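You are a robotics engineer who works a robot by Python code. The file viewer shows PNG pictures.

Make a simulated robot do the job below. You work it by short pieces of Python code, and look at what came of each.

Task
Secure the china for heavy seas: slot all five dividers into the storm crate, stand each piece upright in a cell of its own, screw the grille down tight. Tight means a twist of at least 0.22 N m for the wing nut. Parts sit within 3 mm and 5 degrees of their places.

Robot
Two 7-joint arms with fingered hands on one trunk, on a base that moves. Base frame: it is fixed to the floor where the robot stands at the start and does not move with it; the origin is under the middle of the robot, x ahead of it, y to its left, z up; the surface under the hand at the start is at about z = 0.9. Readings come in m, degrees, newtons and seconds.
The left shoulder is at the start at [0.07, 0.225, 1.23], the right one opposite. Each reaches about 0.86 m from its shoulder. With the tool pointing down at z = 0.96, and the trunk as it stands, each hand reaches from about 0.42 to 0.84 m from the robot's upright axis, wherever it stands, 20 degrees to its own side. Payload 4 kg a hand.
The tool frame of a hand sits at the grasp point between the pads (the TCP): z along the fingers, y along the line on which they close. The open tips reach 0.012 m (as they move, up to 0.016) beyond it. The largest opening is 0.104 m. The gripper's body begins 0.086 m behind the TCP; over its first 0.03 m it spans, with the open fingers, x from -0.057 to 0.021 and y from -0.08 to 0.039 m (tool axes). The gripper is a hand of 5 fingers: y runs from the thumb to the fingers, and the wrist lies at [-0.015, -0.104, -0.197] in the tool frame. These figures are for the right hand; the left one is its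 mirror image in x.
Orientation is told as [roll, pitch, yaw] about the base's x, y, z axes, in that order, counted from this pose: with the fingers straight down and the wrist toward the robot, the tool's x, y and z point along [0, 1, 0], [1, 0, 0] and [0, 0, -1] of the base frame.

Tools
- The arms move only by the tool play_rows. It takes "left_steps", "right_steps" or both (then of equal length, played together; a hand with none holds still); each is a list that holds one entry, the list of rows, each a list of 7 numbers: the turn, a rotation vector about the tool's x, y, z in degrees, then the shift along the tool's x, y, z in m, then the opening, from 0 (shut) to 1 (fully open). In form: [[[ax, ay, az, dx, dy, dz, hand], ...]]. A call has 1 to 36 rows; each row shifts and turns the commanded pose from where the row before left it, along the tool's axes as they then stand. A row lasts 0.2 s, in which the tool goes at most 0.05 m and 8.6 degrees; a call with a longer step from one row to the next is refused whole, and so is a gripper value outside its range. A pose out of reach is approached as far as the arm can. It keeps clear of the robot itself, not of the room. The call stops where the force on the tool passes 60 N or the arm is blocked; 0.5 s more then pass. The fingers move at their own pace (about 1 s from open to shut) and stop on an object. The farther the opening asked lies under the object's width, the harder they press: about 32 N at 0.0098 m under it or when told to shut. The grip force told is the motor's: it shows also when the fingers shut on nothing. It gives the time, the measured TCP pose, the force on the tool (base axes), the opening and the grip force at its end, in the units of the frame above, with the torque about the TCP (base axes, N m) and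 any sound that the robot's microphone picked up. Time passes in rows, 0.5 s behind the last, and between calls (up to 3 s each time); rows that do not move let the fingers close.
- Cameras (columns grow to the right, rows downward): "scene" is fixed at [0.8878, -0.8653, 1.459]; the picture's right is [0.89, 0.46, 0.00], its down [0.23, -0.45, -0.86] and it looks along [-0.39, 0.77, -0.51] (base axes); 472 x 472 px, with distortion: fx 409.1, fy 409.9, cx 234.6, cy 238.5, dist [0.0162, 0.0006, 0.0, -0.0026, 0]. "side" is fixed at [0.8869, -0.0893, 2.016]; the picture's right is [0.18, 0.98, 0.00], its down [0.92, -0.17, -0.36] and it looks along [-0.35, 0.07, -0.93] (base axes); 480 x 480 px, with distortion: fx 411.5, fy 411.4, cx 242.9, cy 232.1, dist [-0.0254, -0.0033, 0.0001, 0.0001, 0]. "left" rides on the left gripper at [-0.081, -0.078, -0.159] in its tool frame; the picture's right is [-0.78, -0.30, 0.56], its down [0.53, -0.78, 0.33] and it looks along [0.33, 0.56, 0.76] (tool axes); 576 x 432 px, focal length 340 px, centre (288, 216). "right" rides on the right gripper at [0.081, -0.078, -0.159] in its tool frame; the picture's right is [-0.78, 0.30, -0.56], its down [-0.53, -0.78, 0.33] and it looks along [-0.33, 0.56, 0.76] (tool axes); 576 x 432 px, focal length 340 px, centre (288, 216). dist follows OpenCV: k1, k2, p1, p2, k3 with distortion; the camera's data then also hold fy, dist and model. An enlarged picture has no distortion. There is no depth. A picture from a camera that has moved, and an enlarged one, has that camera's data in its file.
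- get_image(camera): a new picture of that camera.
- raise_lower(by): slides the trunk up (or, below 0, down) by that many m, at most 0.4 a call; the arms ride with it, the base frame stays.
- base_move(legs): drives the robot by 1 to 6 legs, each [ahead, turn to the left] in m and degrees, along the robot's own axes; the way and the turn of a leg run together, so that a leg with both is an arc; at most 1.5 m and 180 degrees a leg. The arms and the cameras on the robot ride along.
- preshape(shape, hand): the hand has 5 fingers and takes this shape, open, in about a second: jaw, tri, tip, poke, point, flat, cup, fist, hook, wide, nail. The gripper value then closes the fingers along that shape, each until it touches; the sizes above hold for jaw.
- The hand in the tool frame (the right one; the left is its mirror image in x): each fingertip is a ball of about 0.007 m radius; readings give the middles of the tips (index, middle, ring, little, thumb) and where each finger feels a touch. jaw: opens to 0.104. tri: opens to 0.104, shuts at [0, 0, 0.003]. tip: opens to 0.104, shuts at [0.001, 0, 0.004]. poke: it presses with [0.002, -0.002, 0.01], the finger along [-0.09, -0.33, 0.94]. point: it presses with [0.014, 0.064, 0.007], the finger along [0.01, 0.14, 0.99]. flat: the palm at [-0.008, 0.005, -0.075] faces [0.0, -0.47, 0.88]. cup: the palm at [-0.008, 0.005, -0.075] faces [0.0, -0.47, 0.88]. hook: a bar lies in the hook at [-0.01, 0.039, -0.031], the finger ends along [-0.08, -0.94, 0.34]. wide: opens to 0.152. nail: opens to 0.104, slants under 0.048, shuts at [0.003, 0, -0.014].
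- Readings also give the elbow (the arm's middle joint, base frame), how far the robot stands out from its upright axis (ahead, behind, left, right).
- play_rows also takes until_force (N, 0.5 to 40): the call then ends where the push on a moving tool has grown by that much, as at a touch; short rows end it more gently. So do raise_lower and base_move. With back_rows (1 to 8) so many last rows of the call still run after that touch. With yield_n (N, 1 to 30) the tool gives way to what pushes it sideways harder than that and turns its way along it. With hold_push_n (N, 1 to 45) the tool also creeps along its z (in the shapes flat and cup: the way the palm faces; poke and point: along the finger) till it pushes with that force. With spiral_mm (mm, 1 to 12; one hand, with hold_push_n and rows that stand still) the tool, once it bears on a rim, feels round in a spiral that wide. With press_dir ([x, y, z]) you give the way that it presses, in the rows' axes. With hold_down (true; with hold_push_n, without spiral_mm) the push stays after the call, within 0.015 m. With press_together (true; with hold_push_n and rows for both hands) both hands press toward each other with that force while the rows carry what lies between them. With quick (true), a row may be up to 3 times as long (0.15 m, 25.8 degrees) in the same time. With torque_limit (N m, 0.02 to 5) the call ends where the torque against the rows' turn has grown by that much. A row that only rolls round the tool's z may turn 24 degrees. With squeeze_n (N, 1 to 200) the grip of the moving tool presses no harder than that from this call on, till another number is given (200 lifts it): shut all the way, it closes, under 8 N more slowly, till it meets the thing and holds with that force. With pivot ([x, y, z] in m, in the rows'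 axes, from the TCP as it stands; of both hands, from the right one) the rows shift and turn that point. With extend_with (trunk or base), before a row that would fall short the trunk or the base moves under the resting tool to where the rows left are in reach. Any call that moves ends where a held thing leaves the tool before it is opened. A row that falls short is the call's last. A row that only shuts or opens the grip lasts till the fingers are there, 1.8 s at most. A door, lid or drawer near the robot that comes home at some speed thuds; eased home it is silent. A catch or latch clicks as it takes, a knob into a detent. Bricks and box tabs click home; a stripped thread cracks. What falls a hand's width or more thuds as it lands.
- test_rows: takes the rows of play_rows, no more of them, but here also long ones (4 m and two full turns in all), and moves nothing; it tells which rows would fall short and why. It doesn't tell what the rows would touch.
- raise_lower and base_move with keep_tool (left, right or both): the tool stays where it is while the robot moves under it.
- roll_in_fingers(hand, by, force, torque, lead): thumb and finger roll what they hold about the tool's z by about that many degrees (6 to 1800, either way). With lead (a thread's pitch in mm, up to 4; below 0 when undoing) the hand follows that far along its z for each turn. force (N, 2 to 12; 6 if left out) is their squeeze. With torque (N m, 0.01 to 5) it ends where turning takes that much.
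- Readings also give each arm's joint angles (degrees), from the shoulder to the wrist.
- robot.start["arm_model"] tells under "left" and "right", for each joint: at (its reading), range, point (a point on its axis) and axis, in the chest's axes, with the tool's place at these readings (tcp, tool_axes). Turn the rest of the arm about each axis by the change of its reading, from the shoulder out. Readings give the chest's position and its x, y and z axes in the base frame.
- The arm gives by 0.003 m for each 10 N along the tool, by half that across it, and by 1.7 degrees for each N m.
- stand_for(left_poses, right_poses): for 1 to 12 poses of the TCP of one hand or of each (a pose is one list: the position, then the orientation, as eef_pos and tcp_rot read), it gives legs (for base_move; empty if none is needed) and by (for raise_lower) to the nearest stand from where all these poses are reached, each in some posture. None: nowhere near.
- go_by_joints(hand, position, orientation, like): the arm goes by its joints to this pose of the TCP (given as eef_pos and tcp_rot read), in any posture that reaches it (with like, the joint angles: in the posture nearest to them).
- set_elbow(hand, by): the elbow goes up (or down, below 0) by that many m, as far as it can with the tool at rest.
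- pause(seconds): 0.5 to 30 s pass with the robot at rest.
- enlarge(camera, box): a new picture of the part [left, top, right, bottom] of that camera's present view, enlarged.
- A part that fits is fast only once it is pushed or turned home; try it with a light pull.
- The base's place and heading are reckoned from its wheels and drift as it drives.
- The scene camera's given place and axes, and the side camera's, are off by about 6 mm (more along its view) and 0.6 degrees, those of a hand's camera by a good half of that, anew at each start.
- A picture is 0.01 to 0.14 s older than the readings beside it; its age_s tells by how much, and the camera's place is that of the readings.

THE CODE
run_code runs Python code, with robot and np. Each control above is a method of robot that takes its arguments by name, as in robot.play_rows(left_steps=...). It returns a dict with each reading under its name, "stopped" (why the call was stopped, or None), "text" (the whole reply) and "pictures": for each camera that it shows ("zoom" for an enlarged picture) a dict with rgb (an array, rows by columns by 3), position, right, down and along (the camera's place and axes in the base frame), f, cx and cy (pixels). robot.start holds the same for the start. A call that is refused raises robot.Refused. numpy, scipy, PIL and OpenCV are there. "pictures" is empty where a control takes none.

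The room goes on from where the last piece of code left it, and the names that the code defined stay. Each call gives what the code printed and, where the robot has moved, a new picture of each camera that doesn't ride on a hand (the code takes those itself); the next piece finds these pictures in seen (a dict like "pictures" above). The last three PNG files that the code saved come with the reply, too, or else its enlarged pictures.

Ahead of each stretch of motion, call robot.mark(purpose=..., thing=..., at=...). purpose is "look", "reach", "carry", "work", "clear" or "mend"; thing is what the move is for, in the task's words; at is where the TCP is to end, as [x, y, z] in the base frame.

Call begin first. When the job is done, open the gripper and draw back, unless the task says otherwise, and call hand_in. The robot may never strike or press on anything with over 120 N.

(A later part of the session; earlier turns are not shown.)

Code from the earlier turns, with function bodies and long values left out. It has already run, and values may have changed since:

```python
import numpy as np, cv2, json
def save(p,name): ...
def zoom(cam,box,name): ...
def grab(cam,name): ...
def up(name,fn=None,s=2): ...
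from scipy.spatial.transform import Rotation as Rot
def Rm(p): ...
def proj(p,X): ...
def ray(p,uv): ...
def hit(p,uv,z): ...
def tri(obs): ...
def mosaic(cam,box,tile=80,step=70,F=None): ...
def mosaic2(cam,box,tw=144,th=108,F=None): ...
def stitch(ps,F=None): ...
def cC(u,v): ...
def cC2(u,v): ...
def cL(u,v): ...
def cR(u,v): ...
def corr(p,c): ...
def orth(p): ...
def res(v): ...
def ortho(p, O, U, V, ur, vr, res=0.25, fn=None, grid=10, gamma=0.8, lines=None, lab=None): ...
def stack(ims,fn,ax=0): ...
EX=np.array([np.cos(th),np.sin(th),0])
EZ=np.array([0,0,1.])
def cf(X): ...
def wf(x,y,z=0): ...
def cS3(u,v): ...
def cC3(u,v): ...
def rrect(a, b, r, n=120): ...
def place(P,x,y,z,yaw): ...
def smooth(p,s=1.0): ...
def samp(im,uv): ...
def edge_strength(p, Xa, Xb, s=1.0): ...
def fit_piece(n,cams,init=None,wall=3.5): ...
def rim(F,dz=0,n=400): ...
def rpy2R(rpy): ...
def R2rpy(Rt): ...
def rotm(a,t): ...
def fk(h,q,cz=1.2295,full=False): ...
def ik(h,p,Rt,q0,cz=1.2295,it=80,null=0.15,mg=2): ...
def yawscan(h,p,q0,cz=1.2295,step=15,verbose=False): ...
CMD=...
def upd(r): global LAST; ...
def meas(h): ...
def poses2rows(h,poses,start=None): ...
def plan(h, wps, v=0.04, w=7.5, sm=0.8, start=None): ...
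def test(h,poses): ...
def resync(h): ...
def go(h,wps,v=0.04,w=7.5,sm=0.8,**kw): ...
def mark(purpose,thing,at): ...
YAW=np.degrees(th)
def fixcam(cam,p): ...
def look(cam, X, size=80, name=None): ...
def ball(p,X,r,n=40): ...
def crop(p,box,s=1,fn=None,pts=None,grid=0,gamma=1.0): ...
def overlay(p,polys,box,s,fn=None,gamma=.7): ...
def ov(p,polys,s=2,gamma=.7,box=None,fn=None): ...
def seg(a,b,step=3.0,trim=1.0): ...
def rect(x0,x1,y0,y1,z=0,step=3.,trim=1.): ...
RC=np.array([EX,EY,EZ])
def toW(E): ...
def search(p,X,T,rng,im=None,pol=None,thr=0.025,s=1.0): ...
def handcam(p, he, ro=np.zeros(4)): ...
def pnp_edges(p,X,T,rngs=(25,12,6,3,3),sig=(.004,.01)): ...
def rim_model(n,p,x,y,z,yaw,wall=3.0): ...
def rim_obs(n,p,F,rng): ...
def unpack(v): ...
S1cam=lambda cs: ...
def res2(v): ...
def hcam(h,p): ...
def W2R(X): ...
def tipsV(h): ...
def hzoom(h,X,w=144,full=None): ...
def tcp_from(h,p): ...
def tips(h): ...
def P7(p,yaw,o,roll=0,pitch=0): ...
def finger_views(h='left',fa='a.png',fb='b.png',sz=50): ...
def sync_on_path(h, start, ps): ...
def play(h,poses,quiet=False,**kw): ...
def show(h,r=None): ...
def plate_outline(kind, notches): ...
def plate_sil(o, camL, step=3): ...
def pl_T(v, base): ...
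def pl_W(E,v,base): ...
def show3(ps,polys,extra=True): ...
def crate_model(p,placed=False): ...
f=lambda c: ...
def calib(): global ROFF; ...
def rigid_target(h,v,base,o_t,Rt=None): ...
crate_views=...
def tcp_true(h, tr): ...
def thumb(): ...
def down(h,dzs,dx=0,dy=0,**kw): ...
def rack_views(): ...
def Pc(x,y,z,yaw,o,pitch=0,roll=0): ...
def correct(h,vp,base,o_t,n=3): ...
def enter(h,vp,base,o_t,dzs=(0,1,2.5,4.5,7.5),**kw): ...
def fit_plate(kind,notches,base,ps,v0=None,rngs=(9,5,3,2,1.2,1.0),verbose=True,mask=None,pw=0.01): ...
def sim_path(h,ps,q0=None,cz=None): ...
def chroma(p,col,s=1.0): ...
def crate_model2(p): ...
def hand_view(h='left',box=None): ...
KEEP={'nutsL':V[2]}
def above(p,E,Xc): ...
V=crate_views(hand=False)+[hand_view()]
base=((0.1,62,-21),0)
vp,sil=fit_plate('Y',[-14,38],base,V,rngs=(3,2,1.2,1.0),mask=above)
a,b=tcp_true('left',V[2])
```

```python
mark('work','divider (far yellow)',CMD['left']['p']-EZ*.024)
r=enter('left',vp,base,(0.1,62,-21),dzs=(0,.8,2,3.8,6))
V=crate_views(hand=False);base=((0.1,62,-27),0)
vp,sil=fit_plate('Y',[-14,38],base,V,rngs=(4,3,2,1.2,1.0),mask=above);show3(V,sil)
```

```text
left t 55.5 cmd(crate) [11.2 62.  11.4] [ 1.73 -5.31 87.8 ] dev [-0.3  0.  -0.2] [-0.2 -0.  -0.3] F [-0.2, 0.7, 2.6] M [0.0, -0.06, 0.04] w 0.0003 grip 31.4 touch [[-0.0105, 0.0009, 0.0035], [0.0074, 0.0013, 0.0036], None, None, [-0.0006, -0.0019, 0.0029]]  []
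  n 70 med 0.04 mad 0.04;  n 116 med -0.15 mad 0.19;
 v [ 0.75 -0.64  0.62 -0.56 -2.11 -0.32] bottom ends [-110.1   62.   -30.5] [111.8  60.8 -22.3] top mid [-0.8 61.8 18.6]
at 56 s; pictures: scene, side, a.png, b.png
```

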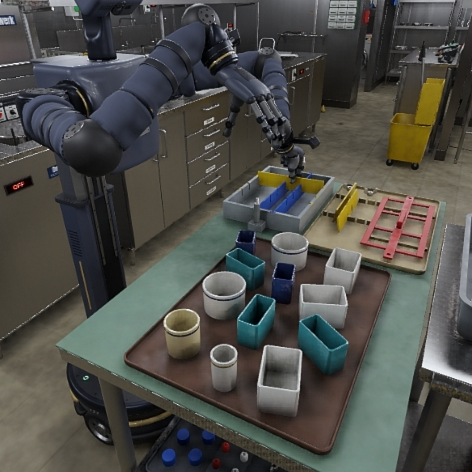

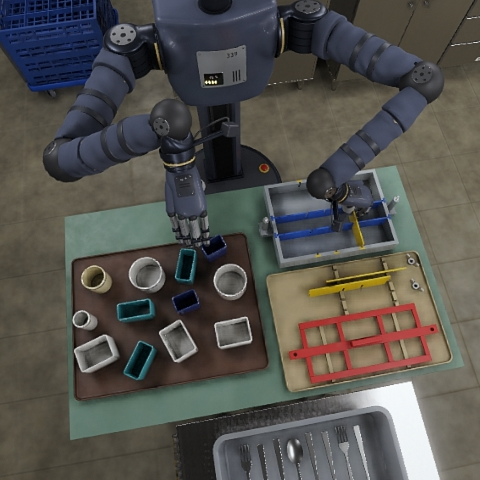

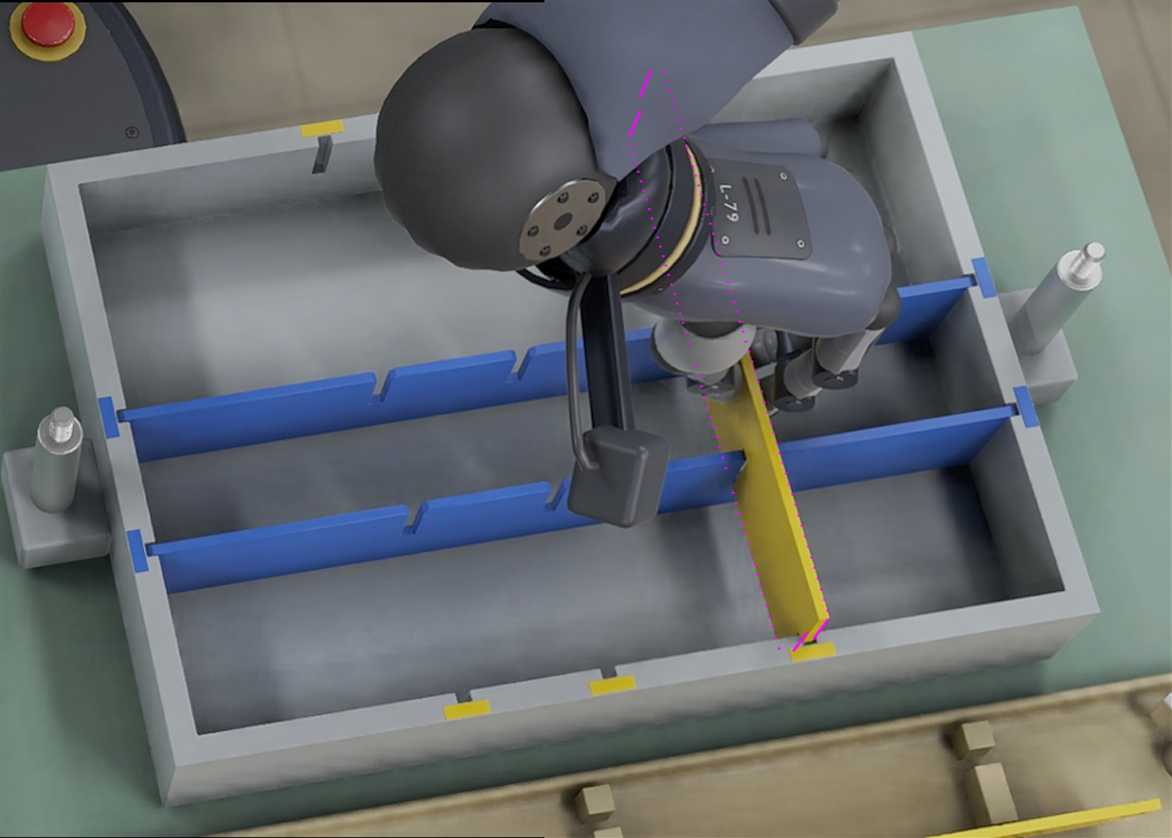

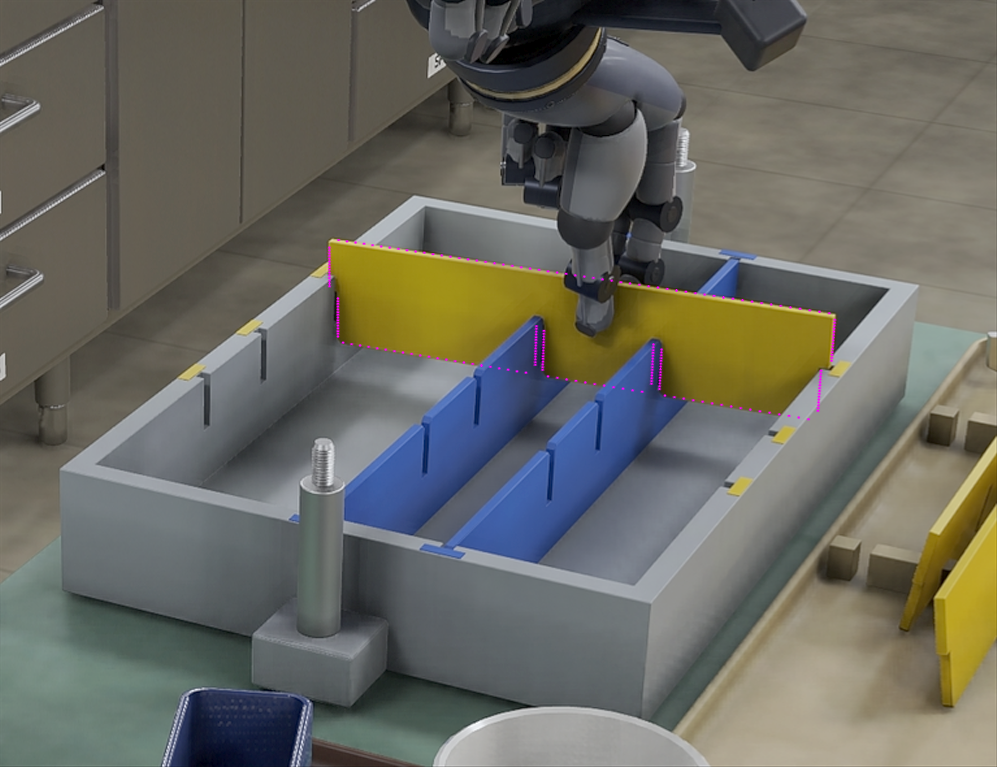

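```python
def twist(h,rv,dp,fr,**kw):
    # rotate about the TCP by rv (deg, crate axes) and shift by dp (mm, crate axes), in fractions fr
    p0=CMD[h]['p'].copy();Rt=rpy2R(CMD[h]['rpy']);y0=CMD[h]['rpy'][2];ps=[]
    for s in fr:
        rp=R2rpy(Rot.from_rotvec(np.radians(np.array(rv)*s)@RC).as_matrix()@Rt);rp[2]+=360*np.round((y0-rp[2])/360)
        ps.append(np.r_[p0+np.array(dp)*s@RC/1000,rp,CMD[h]['o']])
    return play(h,ps,**kw)
r=twist('left',[0,0,1.1],[0,.7,0],[.35,.7,1])
V=crate_views(hand=False)
vp,sil=fit_plate('Y',[-14,38],base,V,v0=vp,rngs=(4,3,2,1.2,1.0),mask=above);show3(V,sil)
```

```text
left t 56.6 cmd(crate) [11.2 62.7 11.4] [ 1.73 -5.31 88.9 ] dev [ 0.3 -0.8 -1.2] [ 0.3  0.1 -0.2] F [-0.1, 0.0, -0.6] M [-0.01, -0.03, 0.03] w 0.0003 grip 32.3 touch [[-0.01, 0.0013, 0.0031], [0.0084, 0.0006, 0.0043], None, None, [-0.0001, -0.0022, 0.0035]]  []
  n 74 med 0.05 mad 0.08;  n 116 med -0.13 mad 0.14;
 v [-0.13 -0.07  0.01 -0.72 -0.64  0.15] bottom ends [-111.    61.6  -28.2] [111.   62.2 -25.7] top mid [-0.5 62.5 18. ]
at 57 s; pictures: scene, side, a.png, b.png
```

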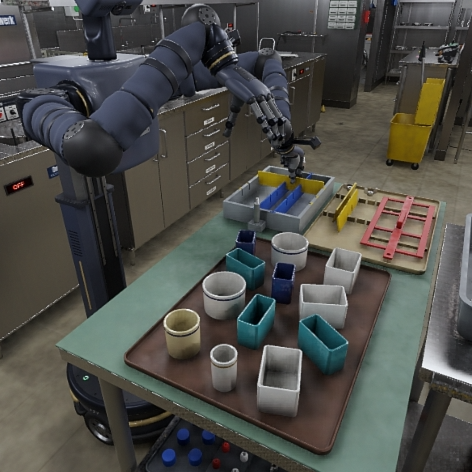

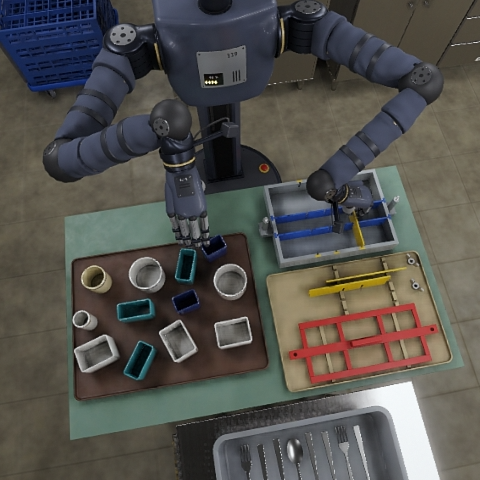

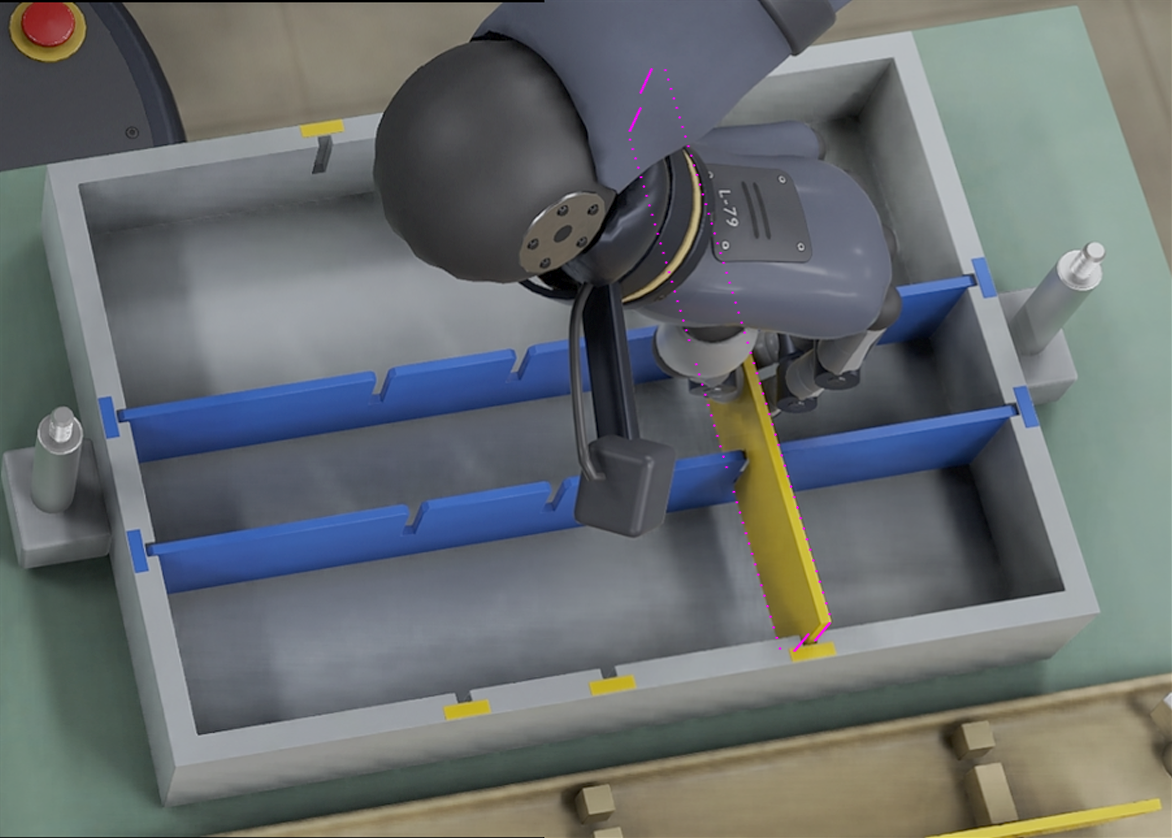

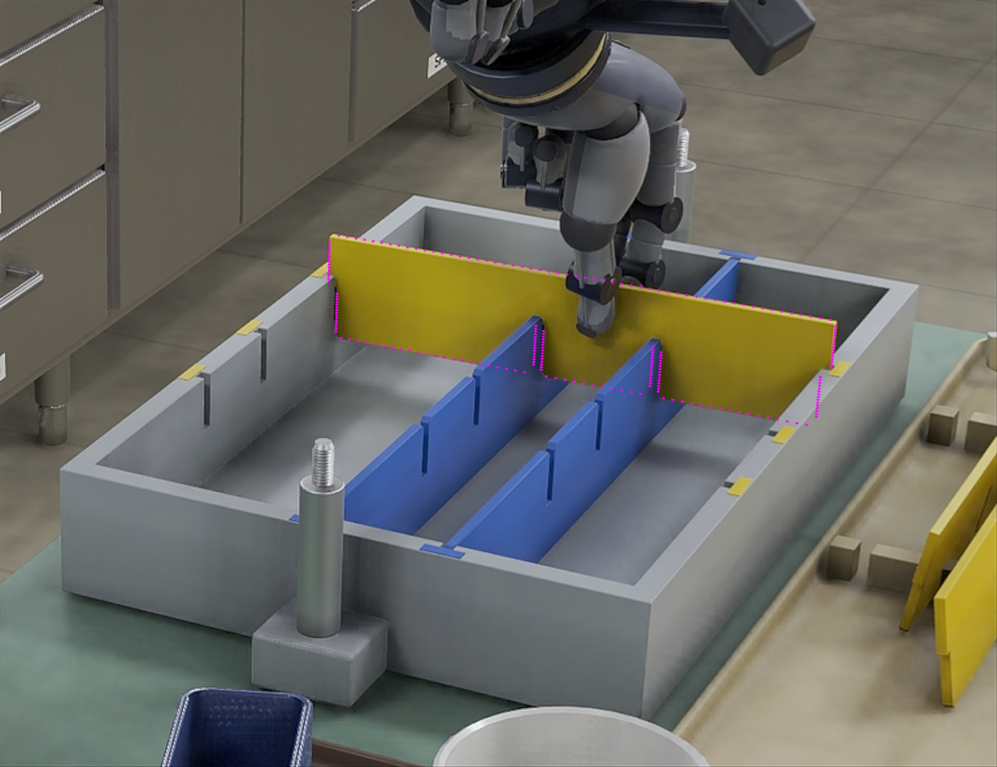

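```python
def home(h,vp,base,x,y):
    o,_=pl_T(vp,base);pn,rp=rigid_target(h,vp,base,(x,y,o[2]));d=o[2]+45
    dz=list(np.arange(3,d-2.5,4.5))+[d-1.5,d+.3,d+1.5]
    return play(h,[np.r_[pn-EZ*z/1000,rp,0] for z in dz],until_force=7)
r=home('left',vp,base,0.1,62)
V=crate_views(hand=False);base=((0.1,62,-45),0)
def above2(p,E,Xc): return (E[:,2]>44)|((np.abs(Xc[:,0])<85)&(E[:,2]<1)&(np.abs(Xc[:,0]+24)>22)&(np.abs(Xc[:,0]-28)>22))
vp,sil=fit_plate('Y',[-14,38],base,V,rngs=(3,2,1.2,1.0),mask=above2,pw=np.array([5,.1,.1,.1,.1,.1]));show3(V,sil)
```

```text
left t 58.1 cmd(crate) [11.8 62.3 -8.2] [ 2.38 -6.02 88.69] dev [ 0.7 -0.7  0.5] [-0.   0.2 -0.1] F [-0.4, 0.4, 1.4] M [-0.02, 0.0, -0.02] w 0.0003 grip 32.0 touch [[-0.0101, 0.0012, 0.0034], [0.0084, 0.0, 0.0037], None, None, [-0.0001, -0.0017, 0.0029]]  []
  n 45 med 0.02 mad 0.03;  n 81 med -0.05 mad 0.05;
 v [-0.   -0.    0.1  -0.25 -0.01 -0.2 ] bottom ends [-110.9   62.4  -44.9] [111.1  61.6 -44.9] top mid [ 0.1 62.2  0.1]
at 58 s; pictures: scene, side, a.png, b.png
```

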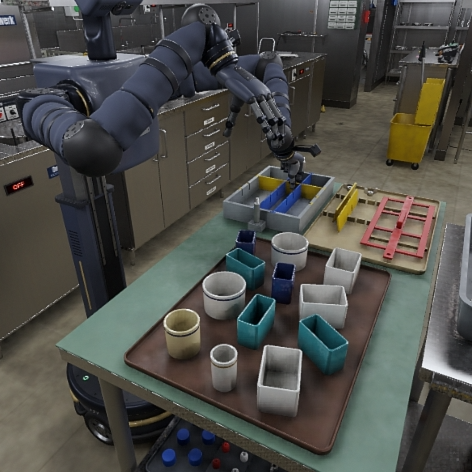

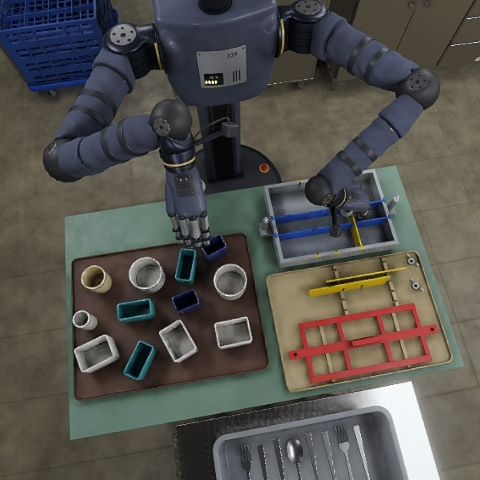

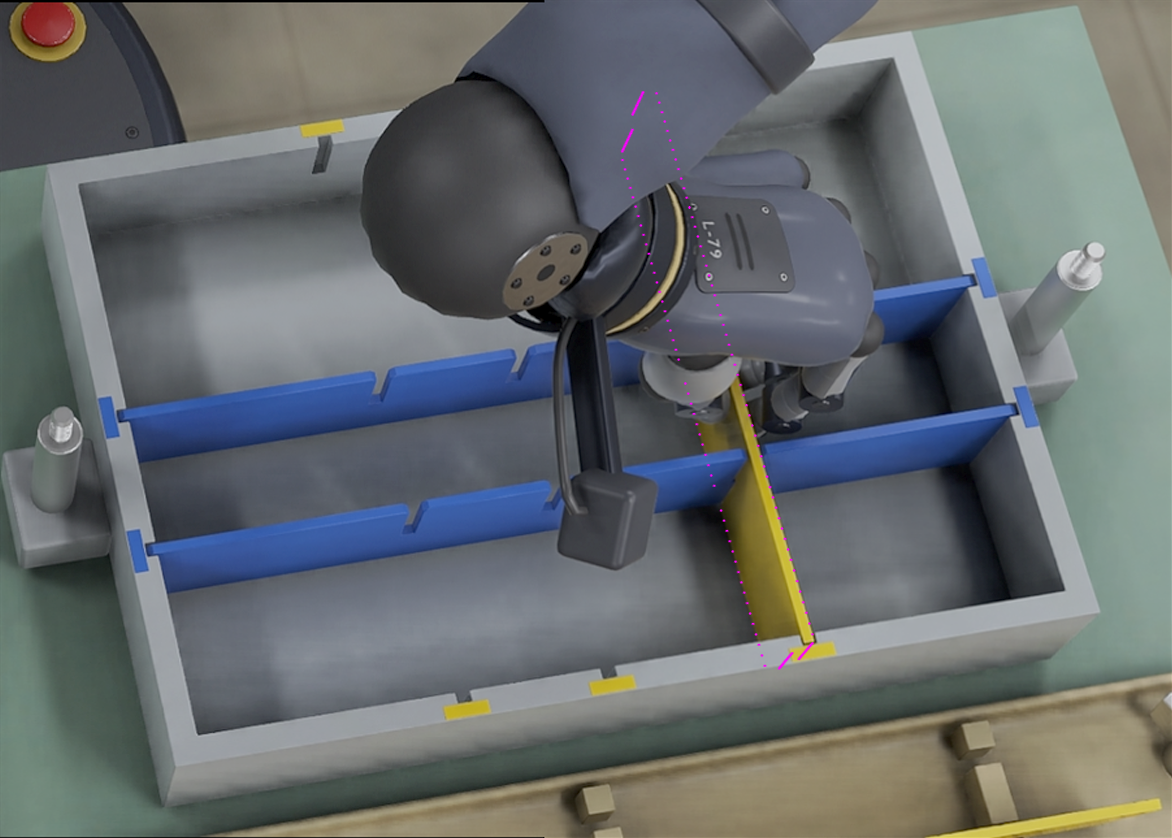

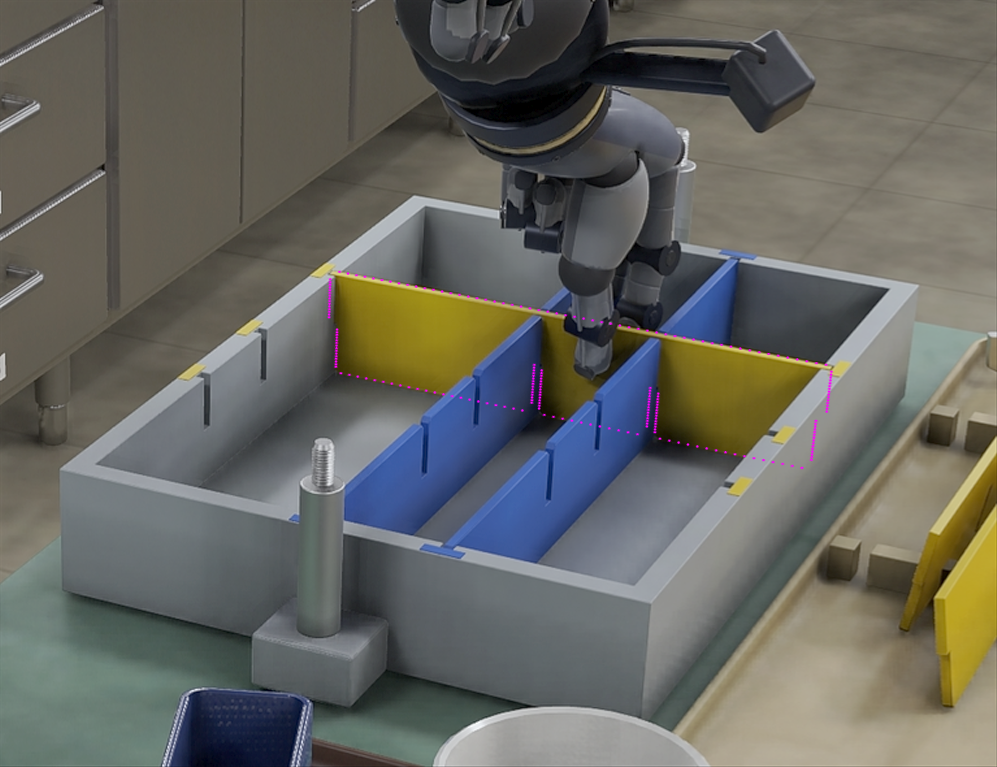

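```python
c=np.r_[CMD['left']['p'],CMD['left']['rpy'],0.14]
mark('clear','divider (far yellow)',c[:3]+EZ*.03)
r=play('left',[c],quiet=True)
p0=c[:3];g=W2R(wf(210.5,18,11))
wps=[(p0+EZ*.022,None,None,.015),(p0+EZ*.045+EX*.01,[1,-7,YAW+82],None),(W2R(wf(200,20,42)),[0,-7,YAW+8],None),(W2R(wf(210.5,18,25)),[0,-7,YAW],None,.025),(g,None,None,.012)]
ps=plan('left',wps,v=.04,w=8.2);t=test('left',ps);print(len(ps),t)
if t.startswith('every row'):
    mark('reach','divider (middle yellow)',W2R(wf(210.5,18,-10.5)))
    r=play('left',ps);print(cf(tipsV('left')))
    r=play('left',[Pc(x,18,z,YAW,.14,-7) for x,z in((210.7,8),(211.3,5),(213.3,1.4),(215.2,-3),(215.7,-7.5),(215.5,-10.5))],until_force=5)
    if not r['stopped']:
        r=play('left',[Pc(213,18,-10.5,YAW,0,-7),Pc(210.8,18,-10.5,YAW,0,-7),Pc(210.8,18,-10.5,YAW,0,-7),Pc(210.8,18,-10.5,YAW,0,-7)])
    finger_views()
```

```text
16 every row is in reach
left fingertips at the last pose, as now bent (base frame): [[0.703, 0.241, 0.961], [0.704, 0.259, 0.961], [0.675, 0.276, 1.018], [0.672, 0.287, 1.024], [0.674, 0.251, 0.959]]
left t 63.1 cmd(crate) [210.5  18.   11. ] [ 0.   -7.   -0.83] dev [-0.7 -0.5 -0.6] [ 0.2  0.3 -0. ] F [-0.3, -0.1, -0.3] M [0.01, 0.01, 0.01] w 0.015 grip 0.1 touch None  []
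[[225.503    9.       8.6106]
 [225.5518  27.4      8.2136]
 [197.3944  43.7     64.4009]
 [194.2219  53.9     71.3662]
 [196.5364  18.       6.5652]]
left t 64.8 cmd(crate) [215.5  18.  -10.5] [ 0.   -7.   -0.83] dev [-0.8  0.3  0.8] [0.1 0.2 0. ] F [0.1, 0.5, 0.5] M [0.01, -0.01, 0.0] w 0.015 grip 0.0 touch None  []
left t 66.1 cmd(crate) [210.8  18.  -10.5] [ 0.   -7.   -0.83] dev [ 0.1  0.8 -2. ] [0.1 0.2 0. ] F [-0.8, -0.3, -0.8] M [-0.01, -0.01, -0.01] w 0.0001 grip 32.2 touch [[-0.0074, 0.0007, 0.0028], [0.0084, 0.0012, 0.0027], None, None, [-0.0004, -0.002, 0.004]]  [('left_mean force', [-0.08, 0.03, 0.38]), ('right_mean force', [-0.05, 0.08, 0.14])]
at 66 s; pictures: scene, side, a.png, b.png
```

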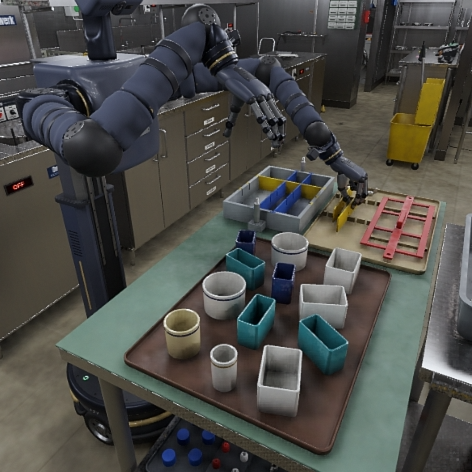

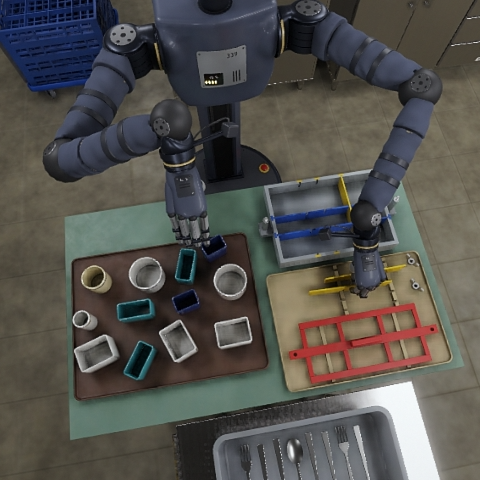

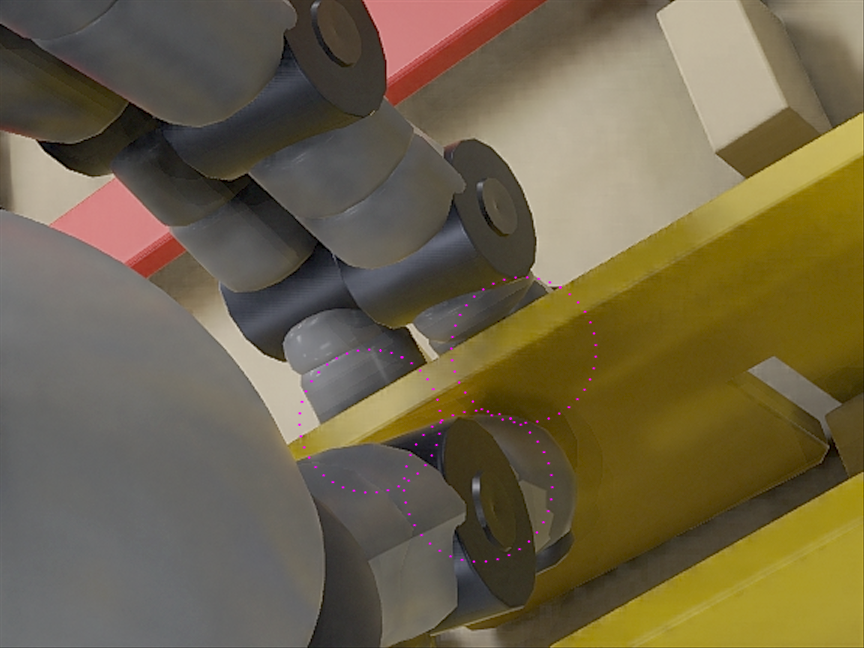

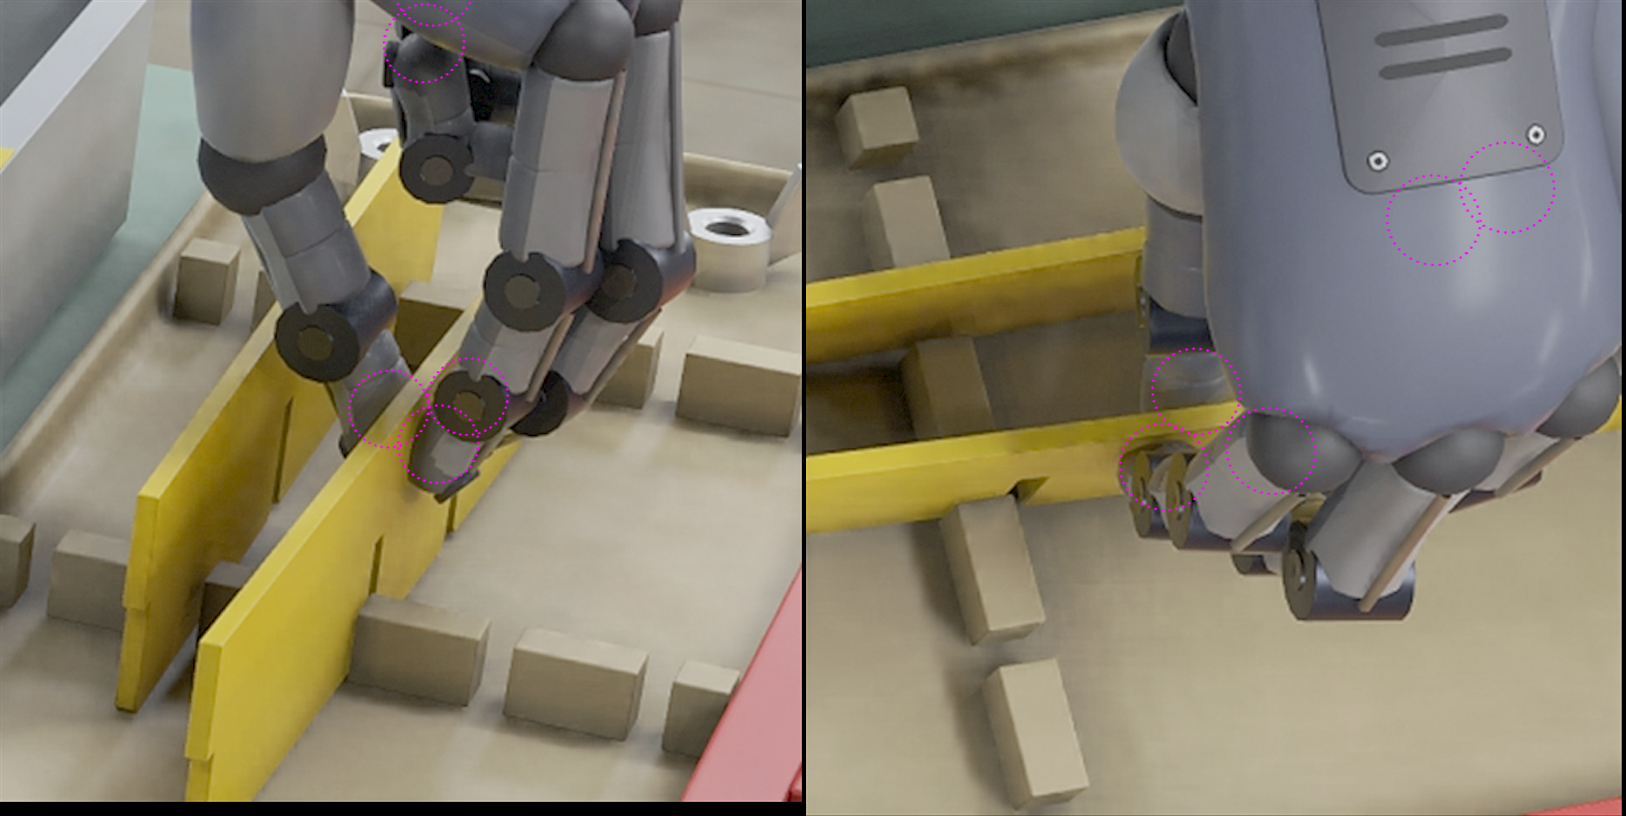

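```python
p0=CMD['left']['p'].copy();tgt=W2R(wf(12,-10.5,48))
wps=[(p0+EZ*.018,None,None,.010),(p0+EZ*.07,None,None,.03),(W2R(wf(50,-5,70)),[0,-7,YAW-78],None),(W2R(wf(12,-10.5,62)),[0,-7,YAW-90],None),(tgt,None,None,.015)]
ps=plan('left',wps,v=.04,w=8);t=test('left',ps);print(len(ps),t)
if t.startswith('every row'):
    mark('carry','divider (middle yellow)',tgt-EZ*.055)
    r=play('left',ps);print(r['left_joint angles'])
    V=crate_views(hand=False)+[hand_view()];base=((0,-10,8.5),0)
    def upper(p,E,Xc): return np.ones(len(E),bool)
    vp,sil=fit_plate('Y',[-14,38],base,V,rngs=(6,4,3,3,2,1.2,1.0));show3(V,sil)
```

```text
18 every row is in reach
left fingertips at the last pose, as now bent (base frame): [[0.481, 0.22, 0.997], [0.498, 0.219, 0.998], [0.514, 0.239, 1.058], [0.526, 0.24, 1.065], [0.489, 0.231, 0.998]]
left t 70.1 cmd(crate) [ 12.  -10.5  48. ] [  0.    -7.   -90.83] dev [ 1.1 -0.1 -0.4] [-0.1 -0.1  0. ] F [-0.5, -0.2, 0.1] M [0.01, 0.0, 0.05] w 0.0001 grip 31.7 touch [[-0.008, 0.0006, 0.0032], [0.0085, 0.0006, 0.0023], None, None, [-0.0002, -0.0019, 0.0032]]  []
[93.6, 62.0, -102.9, 96.3, 132.9, -60.2, -72.1]
hand cam corr [-0.4  1.4 -0.4] [-0.   -0.08 -0.03] (np.int64(561), np.float64(0.6876328266718079))
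  n 136 med 0.03 mad 0.12;  n 108 med -0.21 mad 0.22;  n 162 med -0.00 mad 0.05;
 v [ 2.14  1.25  0.6   0.88 -1.59 -0.8 ] bottom ends [-108.8   -7.2    6. ] [113.1 -10.3  12.2] top mid [ 0.9 -9.4 54.1]
at 70 s; pictures: scene, side, a.png, b.png, c.png
```

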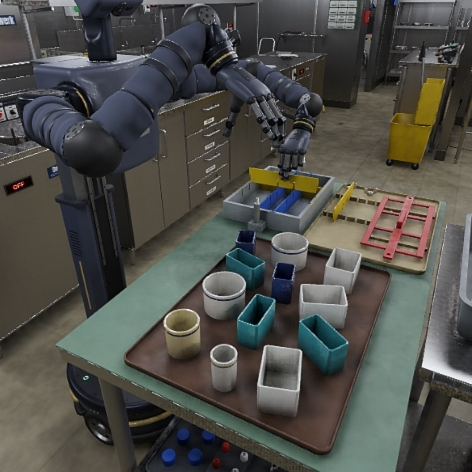

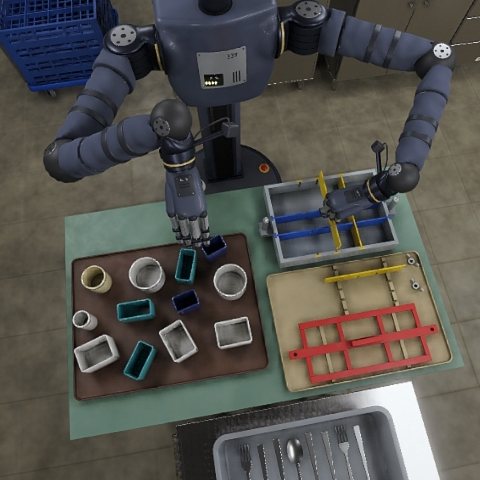

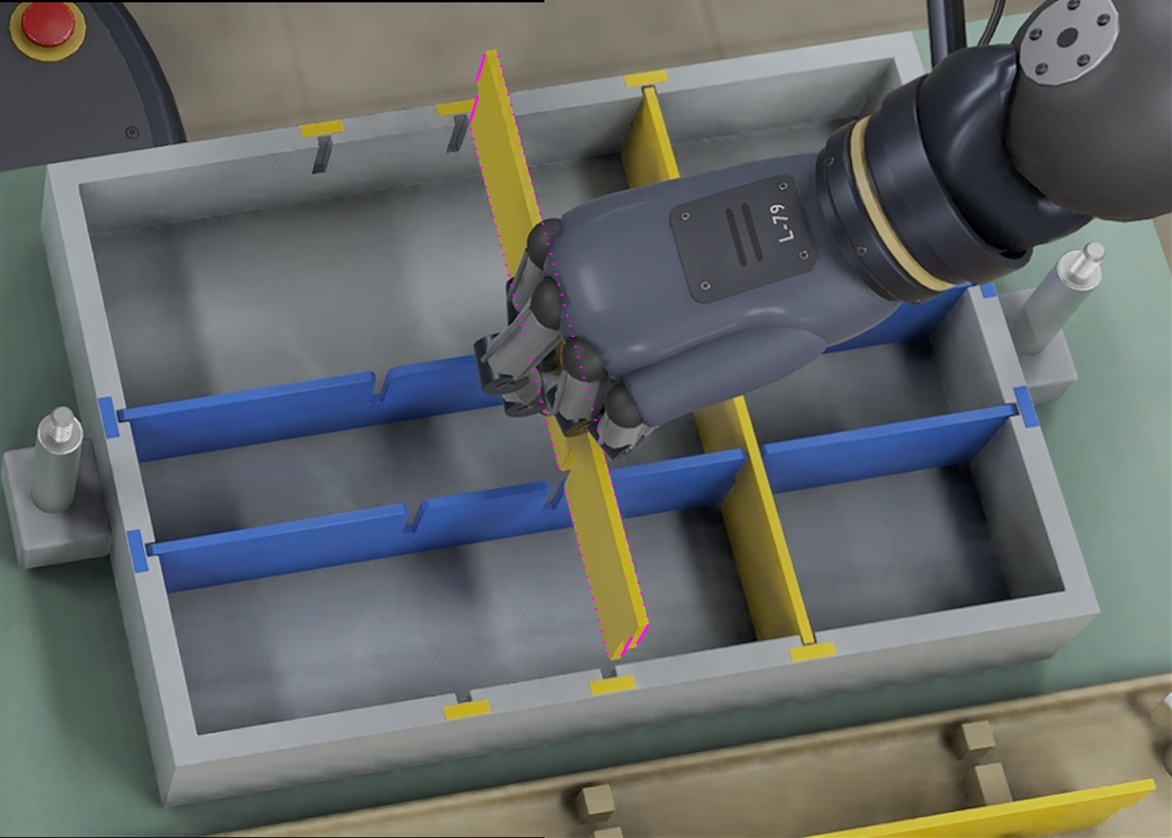

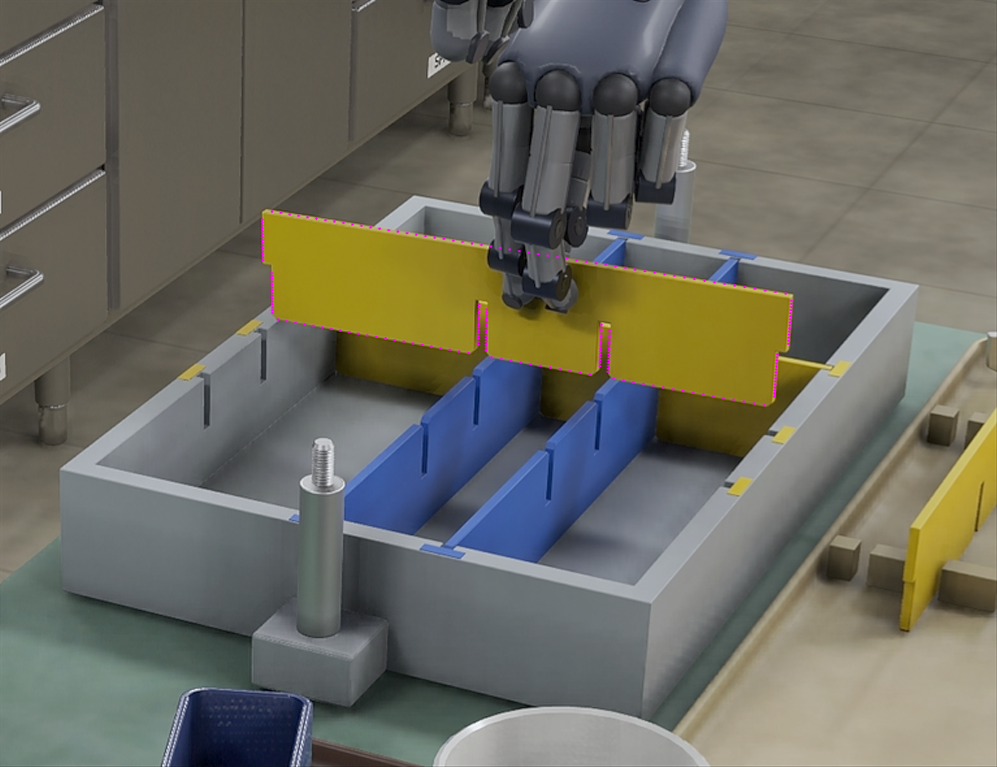

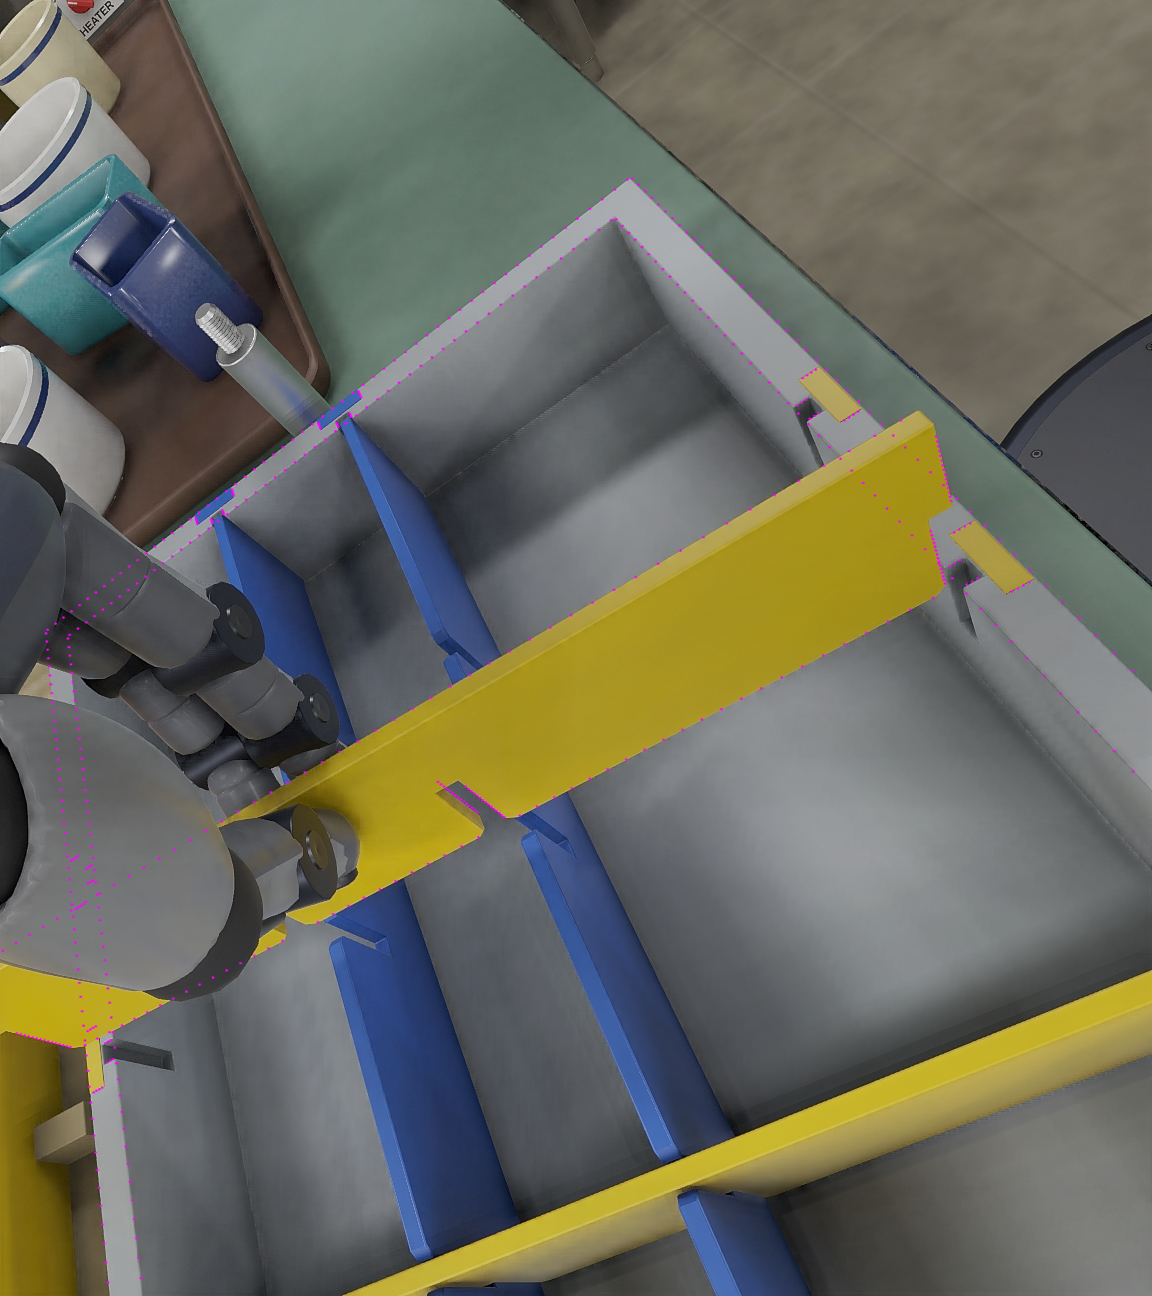

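```python
KEEP['L_r']=V[2]
def square_in(h,vp,base,x,y):
    pn,rp=rigid_target(h,vp,base,(x,y,3.5));c0=np.r_[CMD[h]['p'],CMD[h]['rpy'],0];c1=np.r_[pn,rp,0]
    ps=[c0+(c1-c0)*.55,c1]+[np.r_[pn-EZ*dz/1000,rp,0] for dz in(2,4.5,8,12.5,17,21,23.5)]
    return play(h,ps,until_force=3.5)
r=square_in('left',vp,base,0.1,-10)
V=crate_views(hand=False)+[hand_view()];base=((0.1,-10,-20),0)
vp,sil=fit_plate('Y',[-14,38],base,V,rngs=(4,3,2,1.2,1.0),mask=above);thumb()
```

```text
left t 72.2 cmd(crate) [ 11.1 -11.   18.6] [ -1.61  -7.87 -89.82] dev [ 0.3  0.3 -0.9] [-0.1 -0.  -0.3] F [-0.3, 0.3, 0.3] M [-0.01, -0.03, -0.02] w 0.0001 grip 32.2 touch [[-0.0079, 0.001, 0.0029], [0.0088, 0.0007, 0.0023], None, None, [-0.0006, -0.0021, 0.0033]]  []
hand cam corr [-0.1  0.3  1.9] [ 0.19 -0.18  0.  ] (np.int64(568), np.float64(0.7234236263407775))
  n 108 med -0.02 mad 0.08;  n 60 med -0.18 mad 0.27;  n 89 med -0.04 mad 0.07;
 v [-0.42 -0.01  1.08  0.1   0.49 -0.98] bottom ends [-111.3   -8.1  -18. ] [110.7 -11.9 -19.9] top mid [  0.1 -10.1  26.1]
at 72 s; pictures: scene, side, a.png
```

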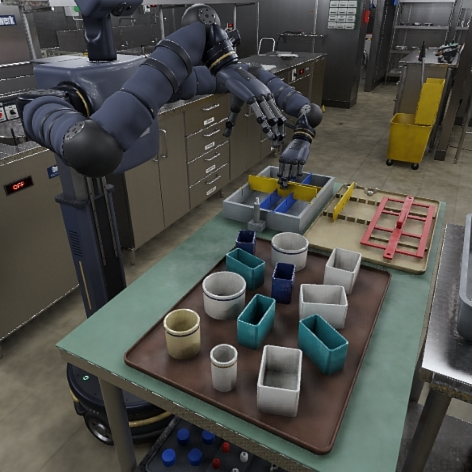

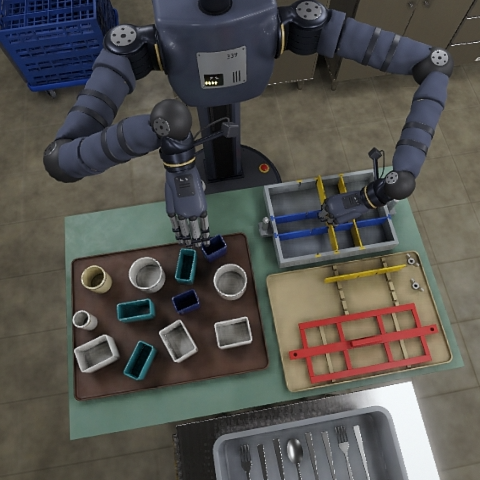

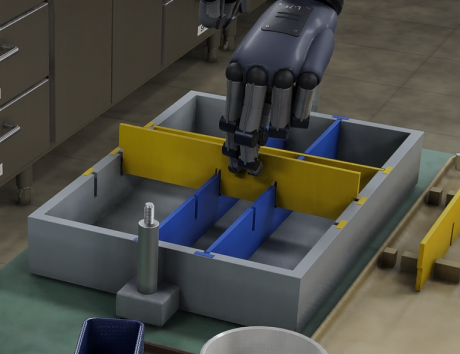

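```python
vv=vp.copy();vv[5]*=1.2
r=correct('left',vv,base,(0.1,-10,-21),n=2)
V=crate_views(hand=False)+[hand_view()];base=((0.1,-10,-21),0)
vp,sil=fit_plate('Y',[-14,38],base,V,rngs=(3,2,1.2,1.0),mask=above);thumb()
def tab_err(vp,base,y):
    o,Rb=pl_T(vp,base);return [(o+Rb@[s*110,0,22.5])-[s*110,y,0] for s in(-1,1)]
print(tab_err(vp,base,-10))
```

```text
left t 72.9 cmd(crate) [ 11.2 -10.7  16.7] [ -1.12  -7.98 -88.71] dev [-0.8 -0.6 -1. ] [ 0.2 -0.   0. ] F [-0.1, 0.3, -0.7] M [-0.03, -0.01, -0.04] w 0.0001 grip 32.3 touch [[-0.0081, 0.0013, 0.0023], [0.0088, 0.0005, 0.0019], None, None, [-0.0003, -0.0025, 0.003]]  []
hand cam corr [-0.8 -1.5  1. ] [ 0.37 -0.2   0.11] (np.int64(553), np.float64(0.6398580940479655))
  n 100 med -0.03 mad 0.05;  n 50 med 0.05 mad 0.58;  n 92 med -0.04 mad 0.04;
 v [ 0.09 -0.56 -0.05  0.31  0.09  0.24] bottom ends [-110.8  -11.   -20.9] [111.2 -10.1 -21.2] top mid [  0.3 -10.8  23.9]
[array([ 0.2212, -1.1381,  1.6116]), array([ 0.219 , -0.2218,  1.2866])]
at 73 s; pictures: scene, side, a.png
```

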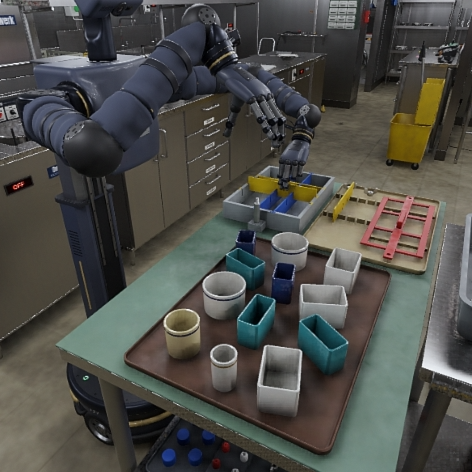

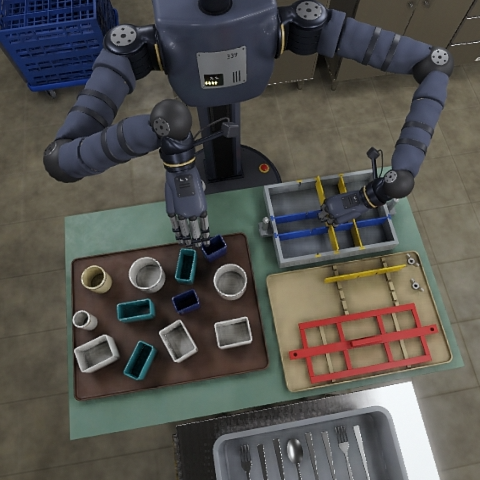

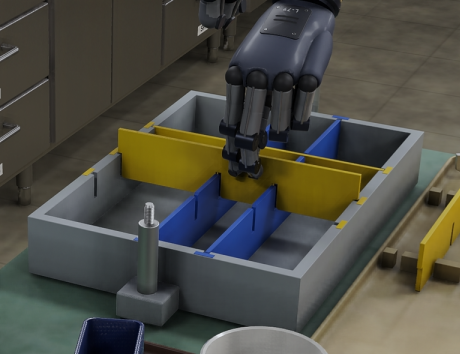

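```python
mark('work','divider (middle yellow)',CMD['left']['p']-EZ*.024)
r=enter('left',vp,base,(0.1,-10,-21),dzs=(0,.8,2,3.8,5.5))
V=crate_views(hand=False);base=((0.1,-10,-26.5),0)
vp,sil=fit_plate('Y',[-14,38],base,V,rngs=(4,3,2,1.2,1.0),mask=above);show3(V,sil);print(tab_err(vp,base,-10))
```

```text
left t 74.3 cmd(crate) [ 11.  -10.   11.2] [ -1.04  -8.29 -88.96] dev [ 0.2 -1.3 -1.2] [ 0.2 -0.2  0.1] F [-1.4, 0.5, 2.4] M [0.02, -0.04, -0.04] w 0.0001 grip 32.0 touch [[-0.0084, 0.0009, 0.0026], [0.0094, 0.0011, 0.0013], None, None, [0.0001, -0.0015, 0.0032]]  []
  n 100 med 0.01 mad 0.04;  n 59 med -0.05 mad 0.07;
 v [ 0.38  0.31 -0.25 -0.25 -1.96  0.36] bottom ends [-110.5  -10.4  -30.5] [111.4  -9.  -23. ] top mid [-1.1 -9.5 18.2]
[array([-0.2214, -0.2972, -8.0238]), array([-0.3544,  1.1142, -0.5051])]
at 74 s; pictures: scene, side, a.png, b.png
```

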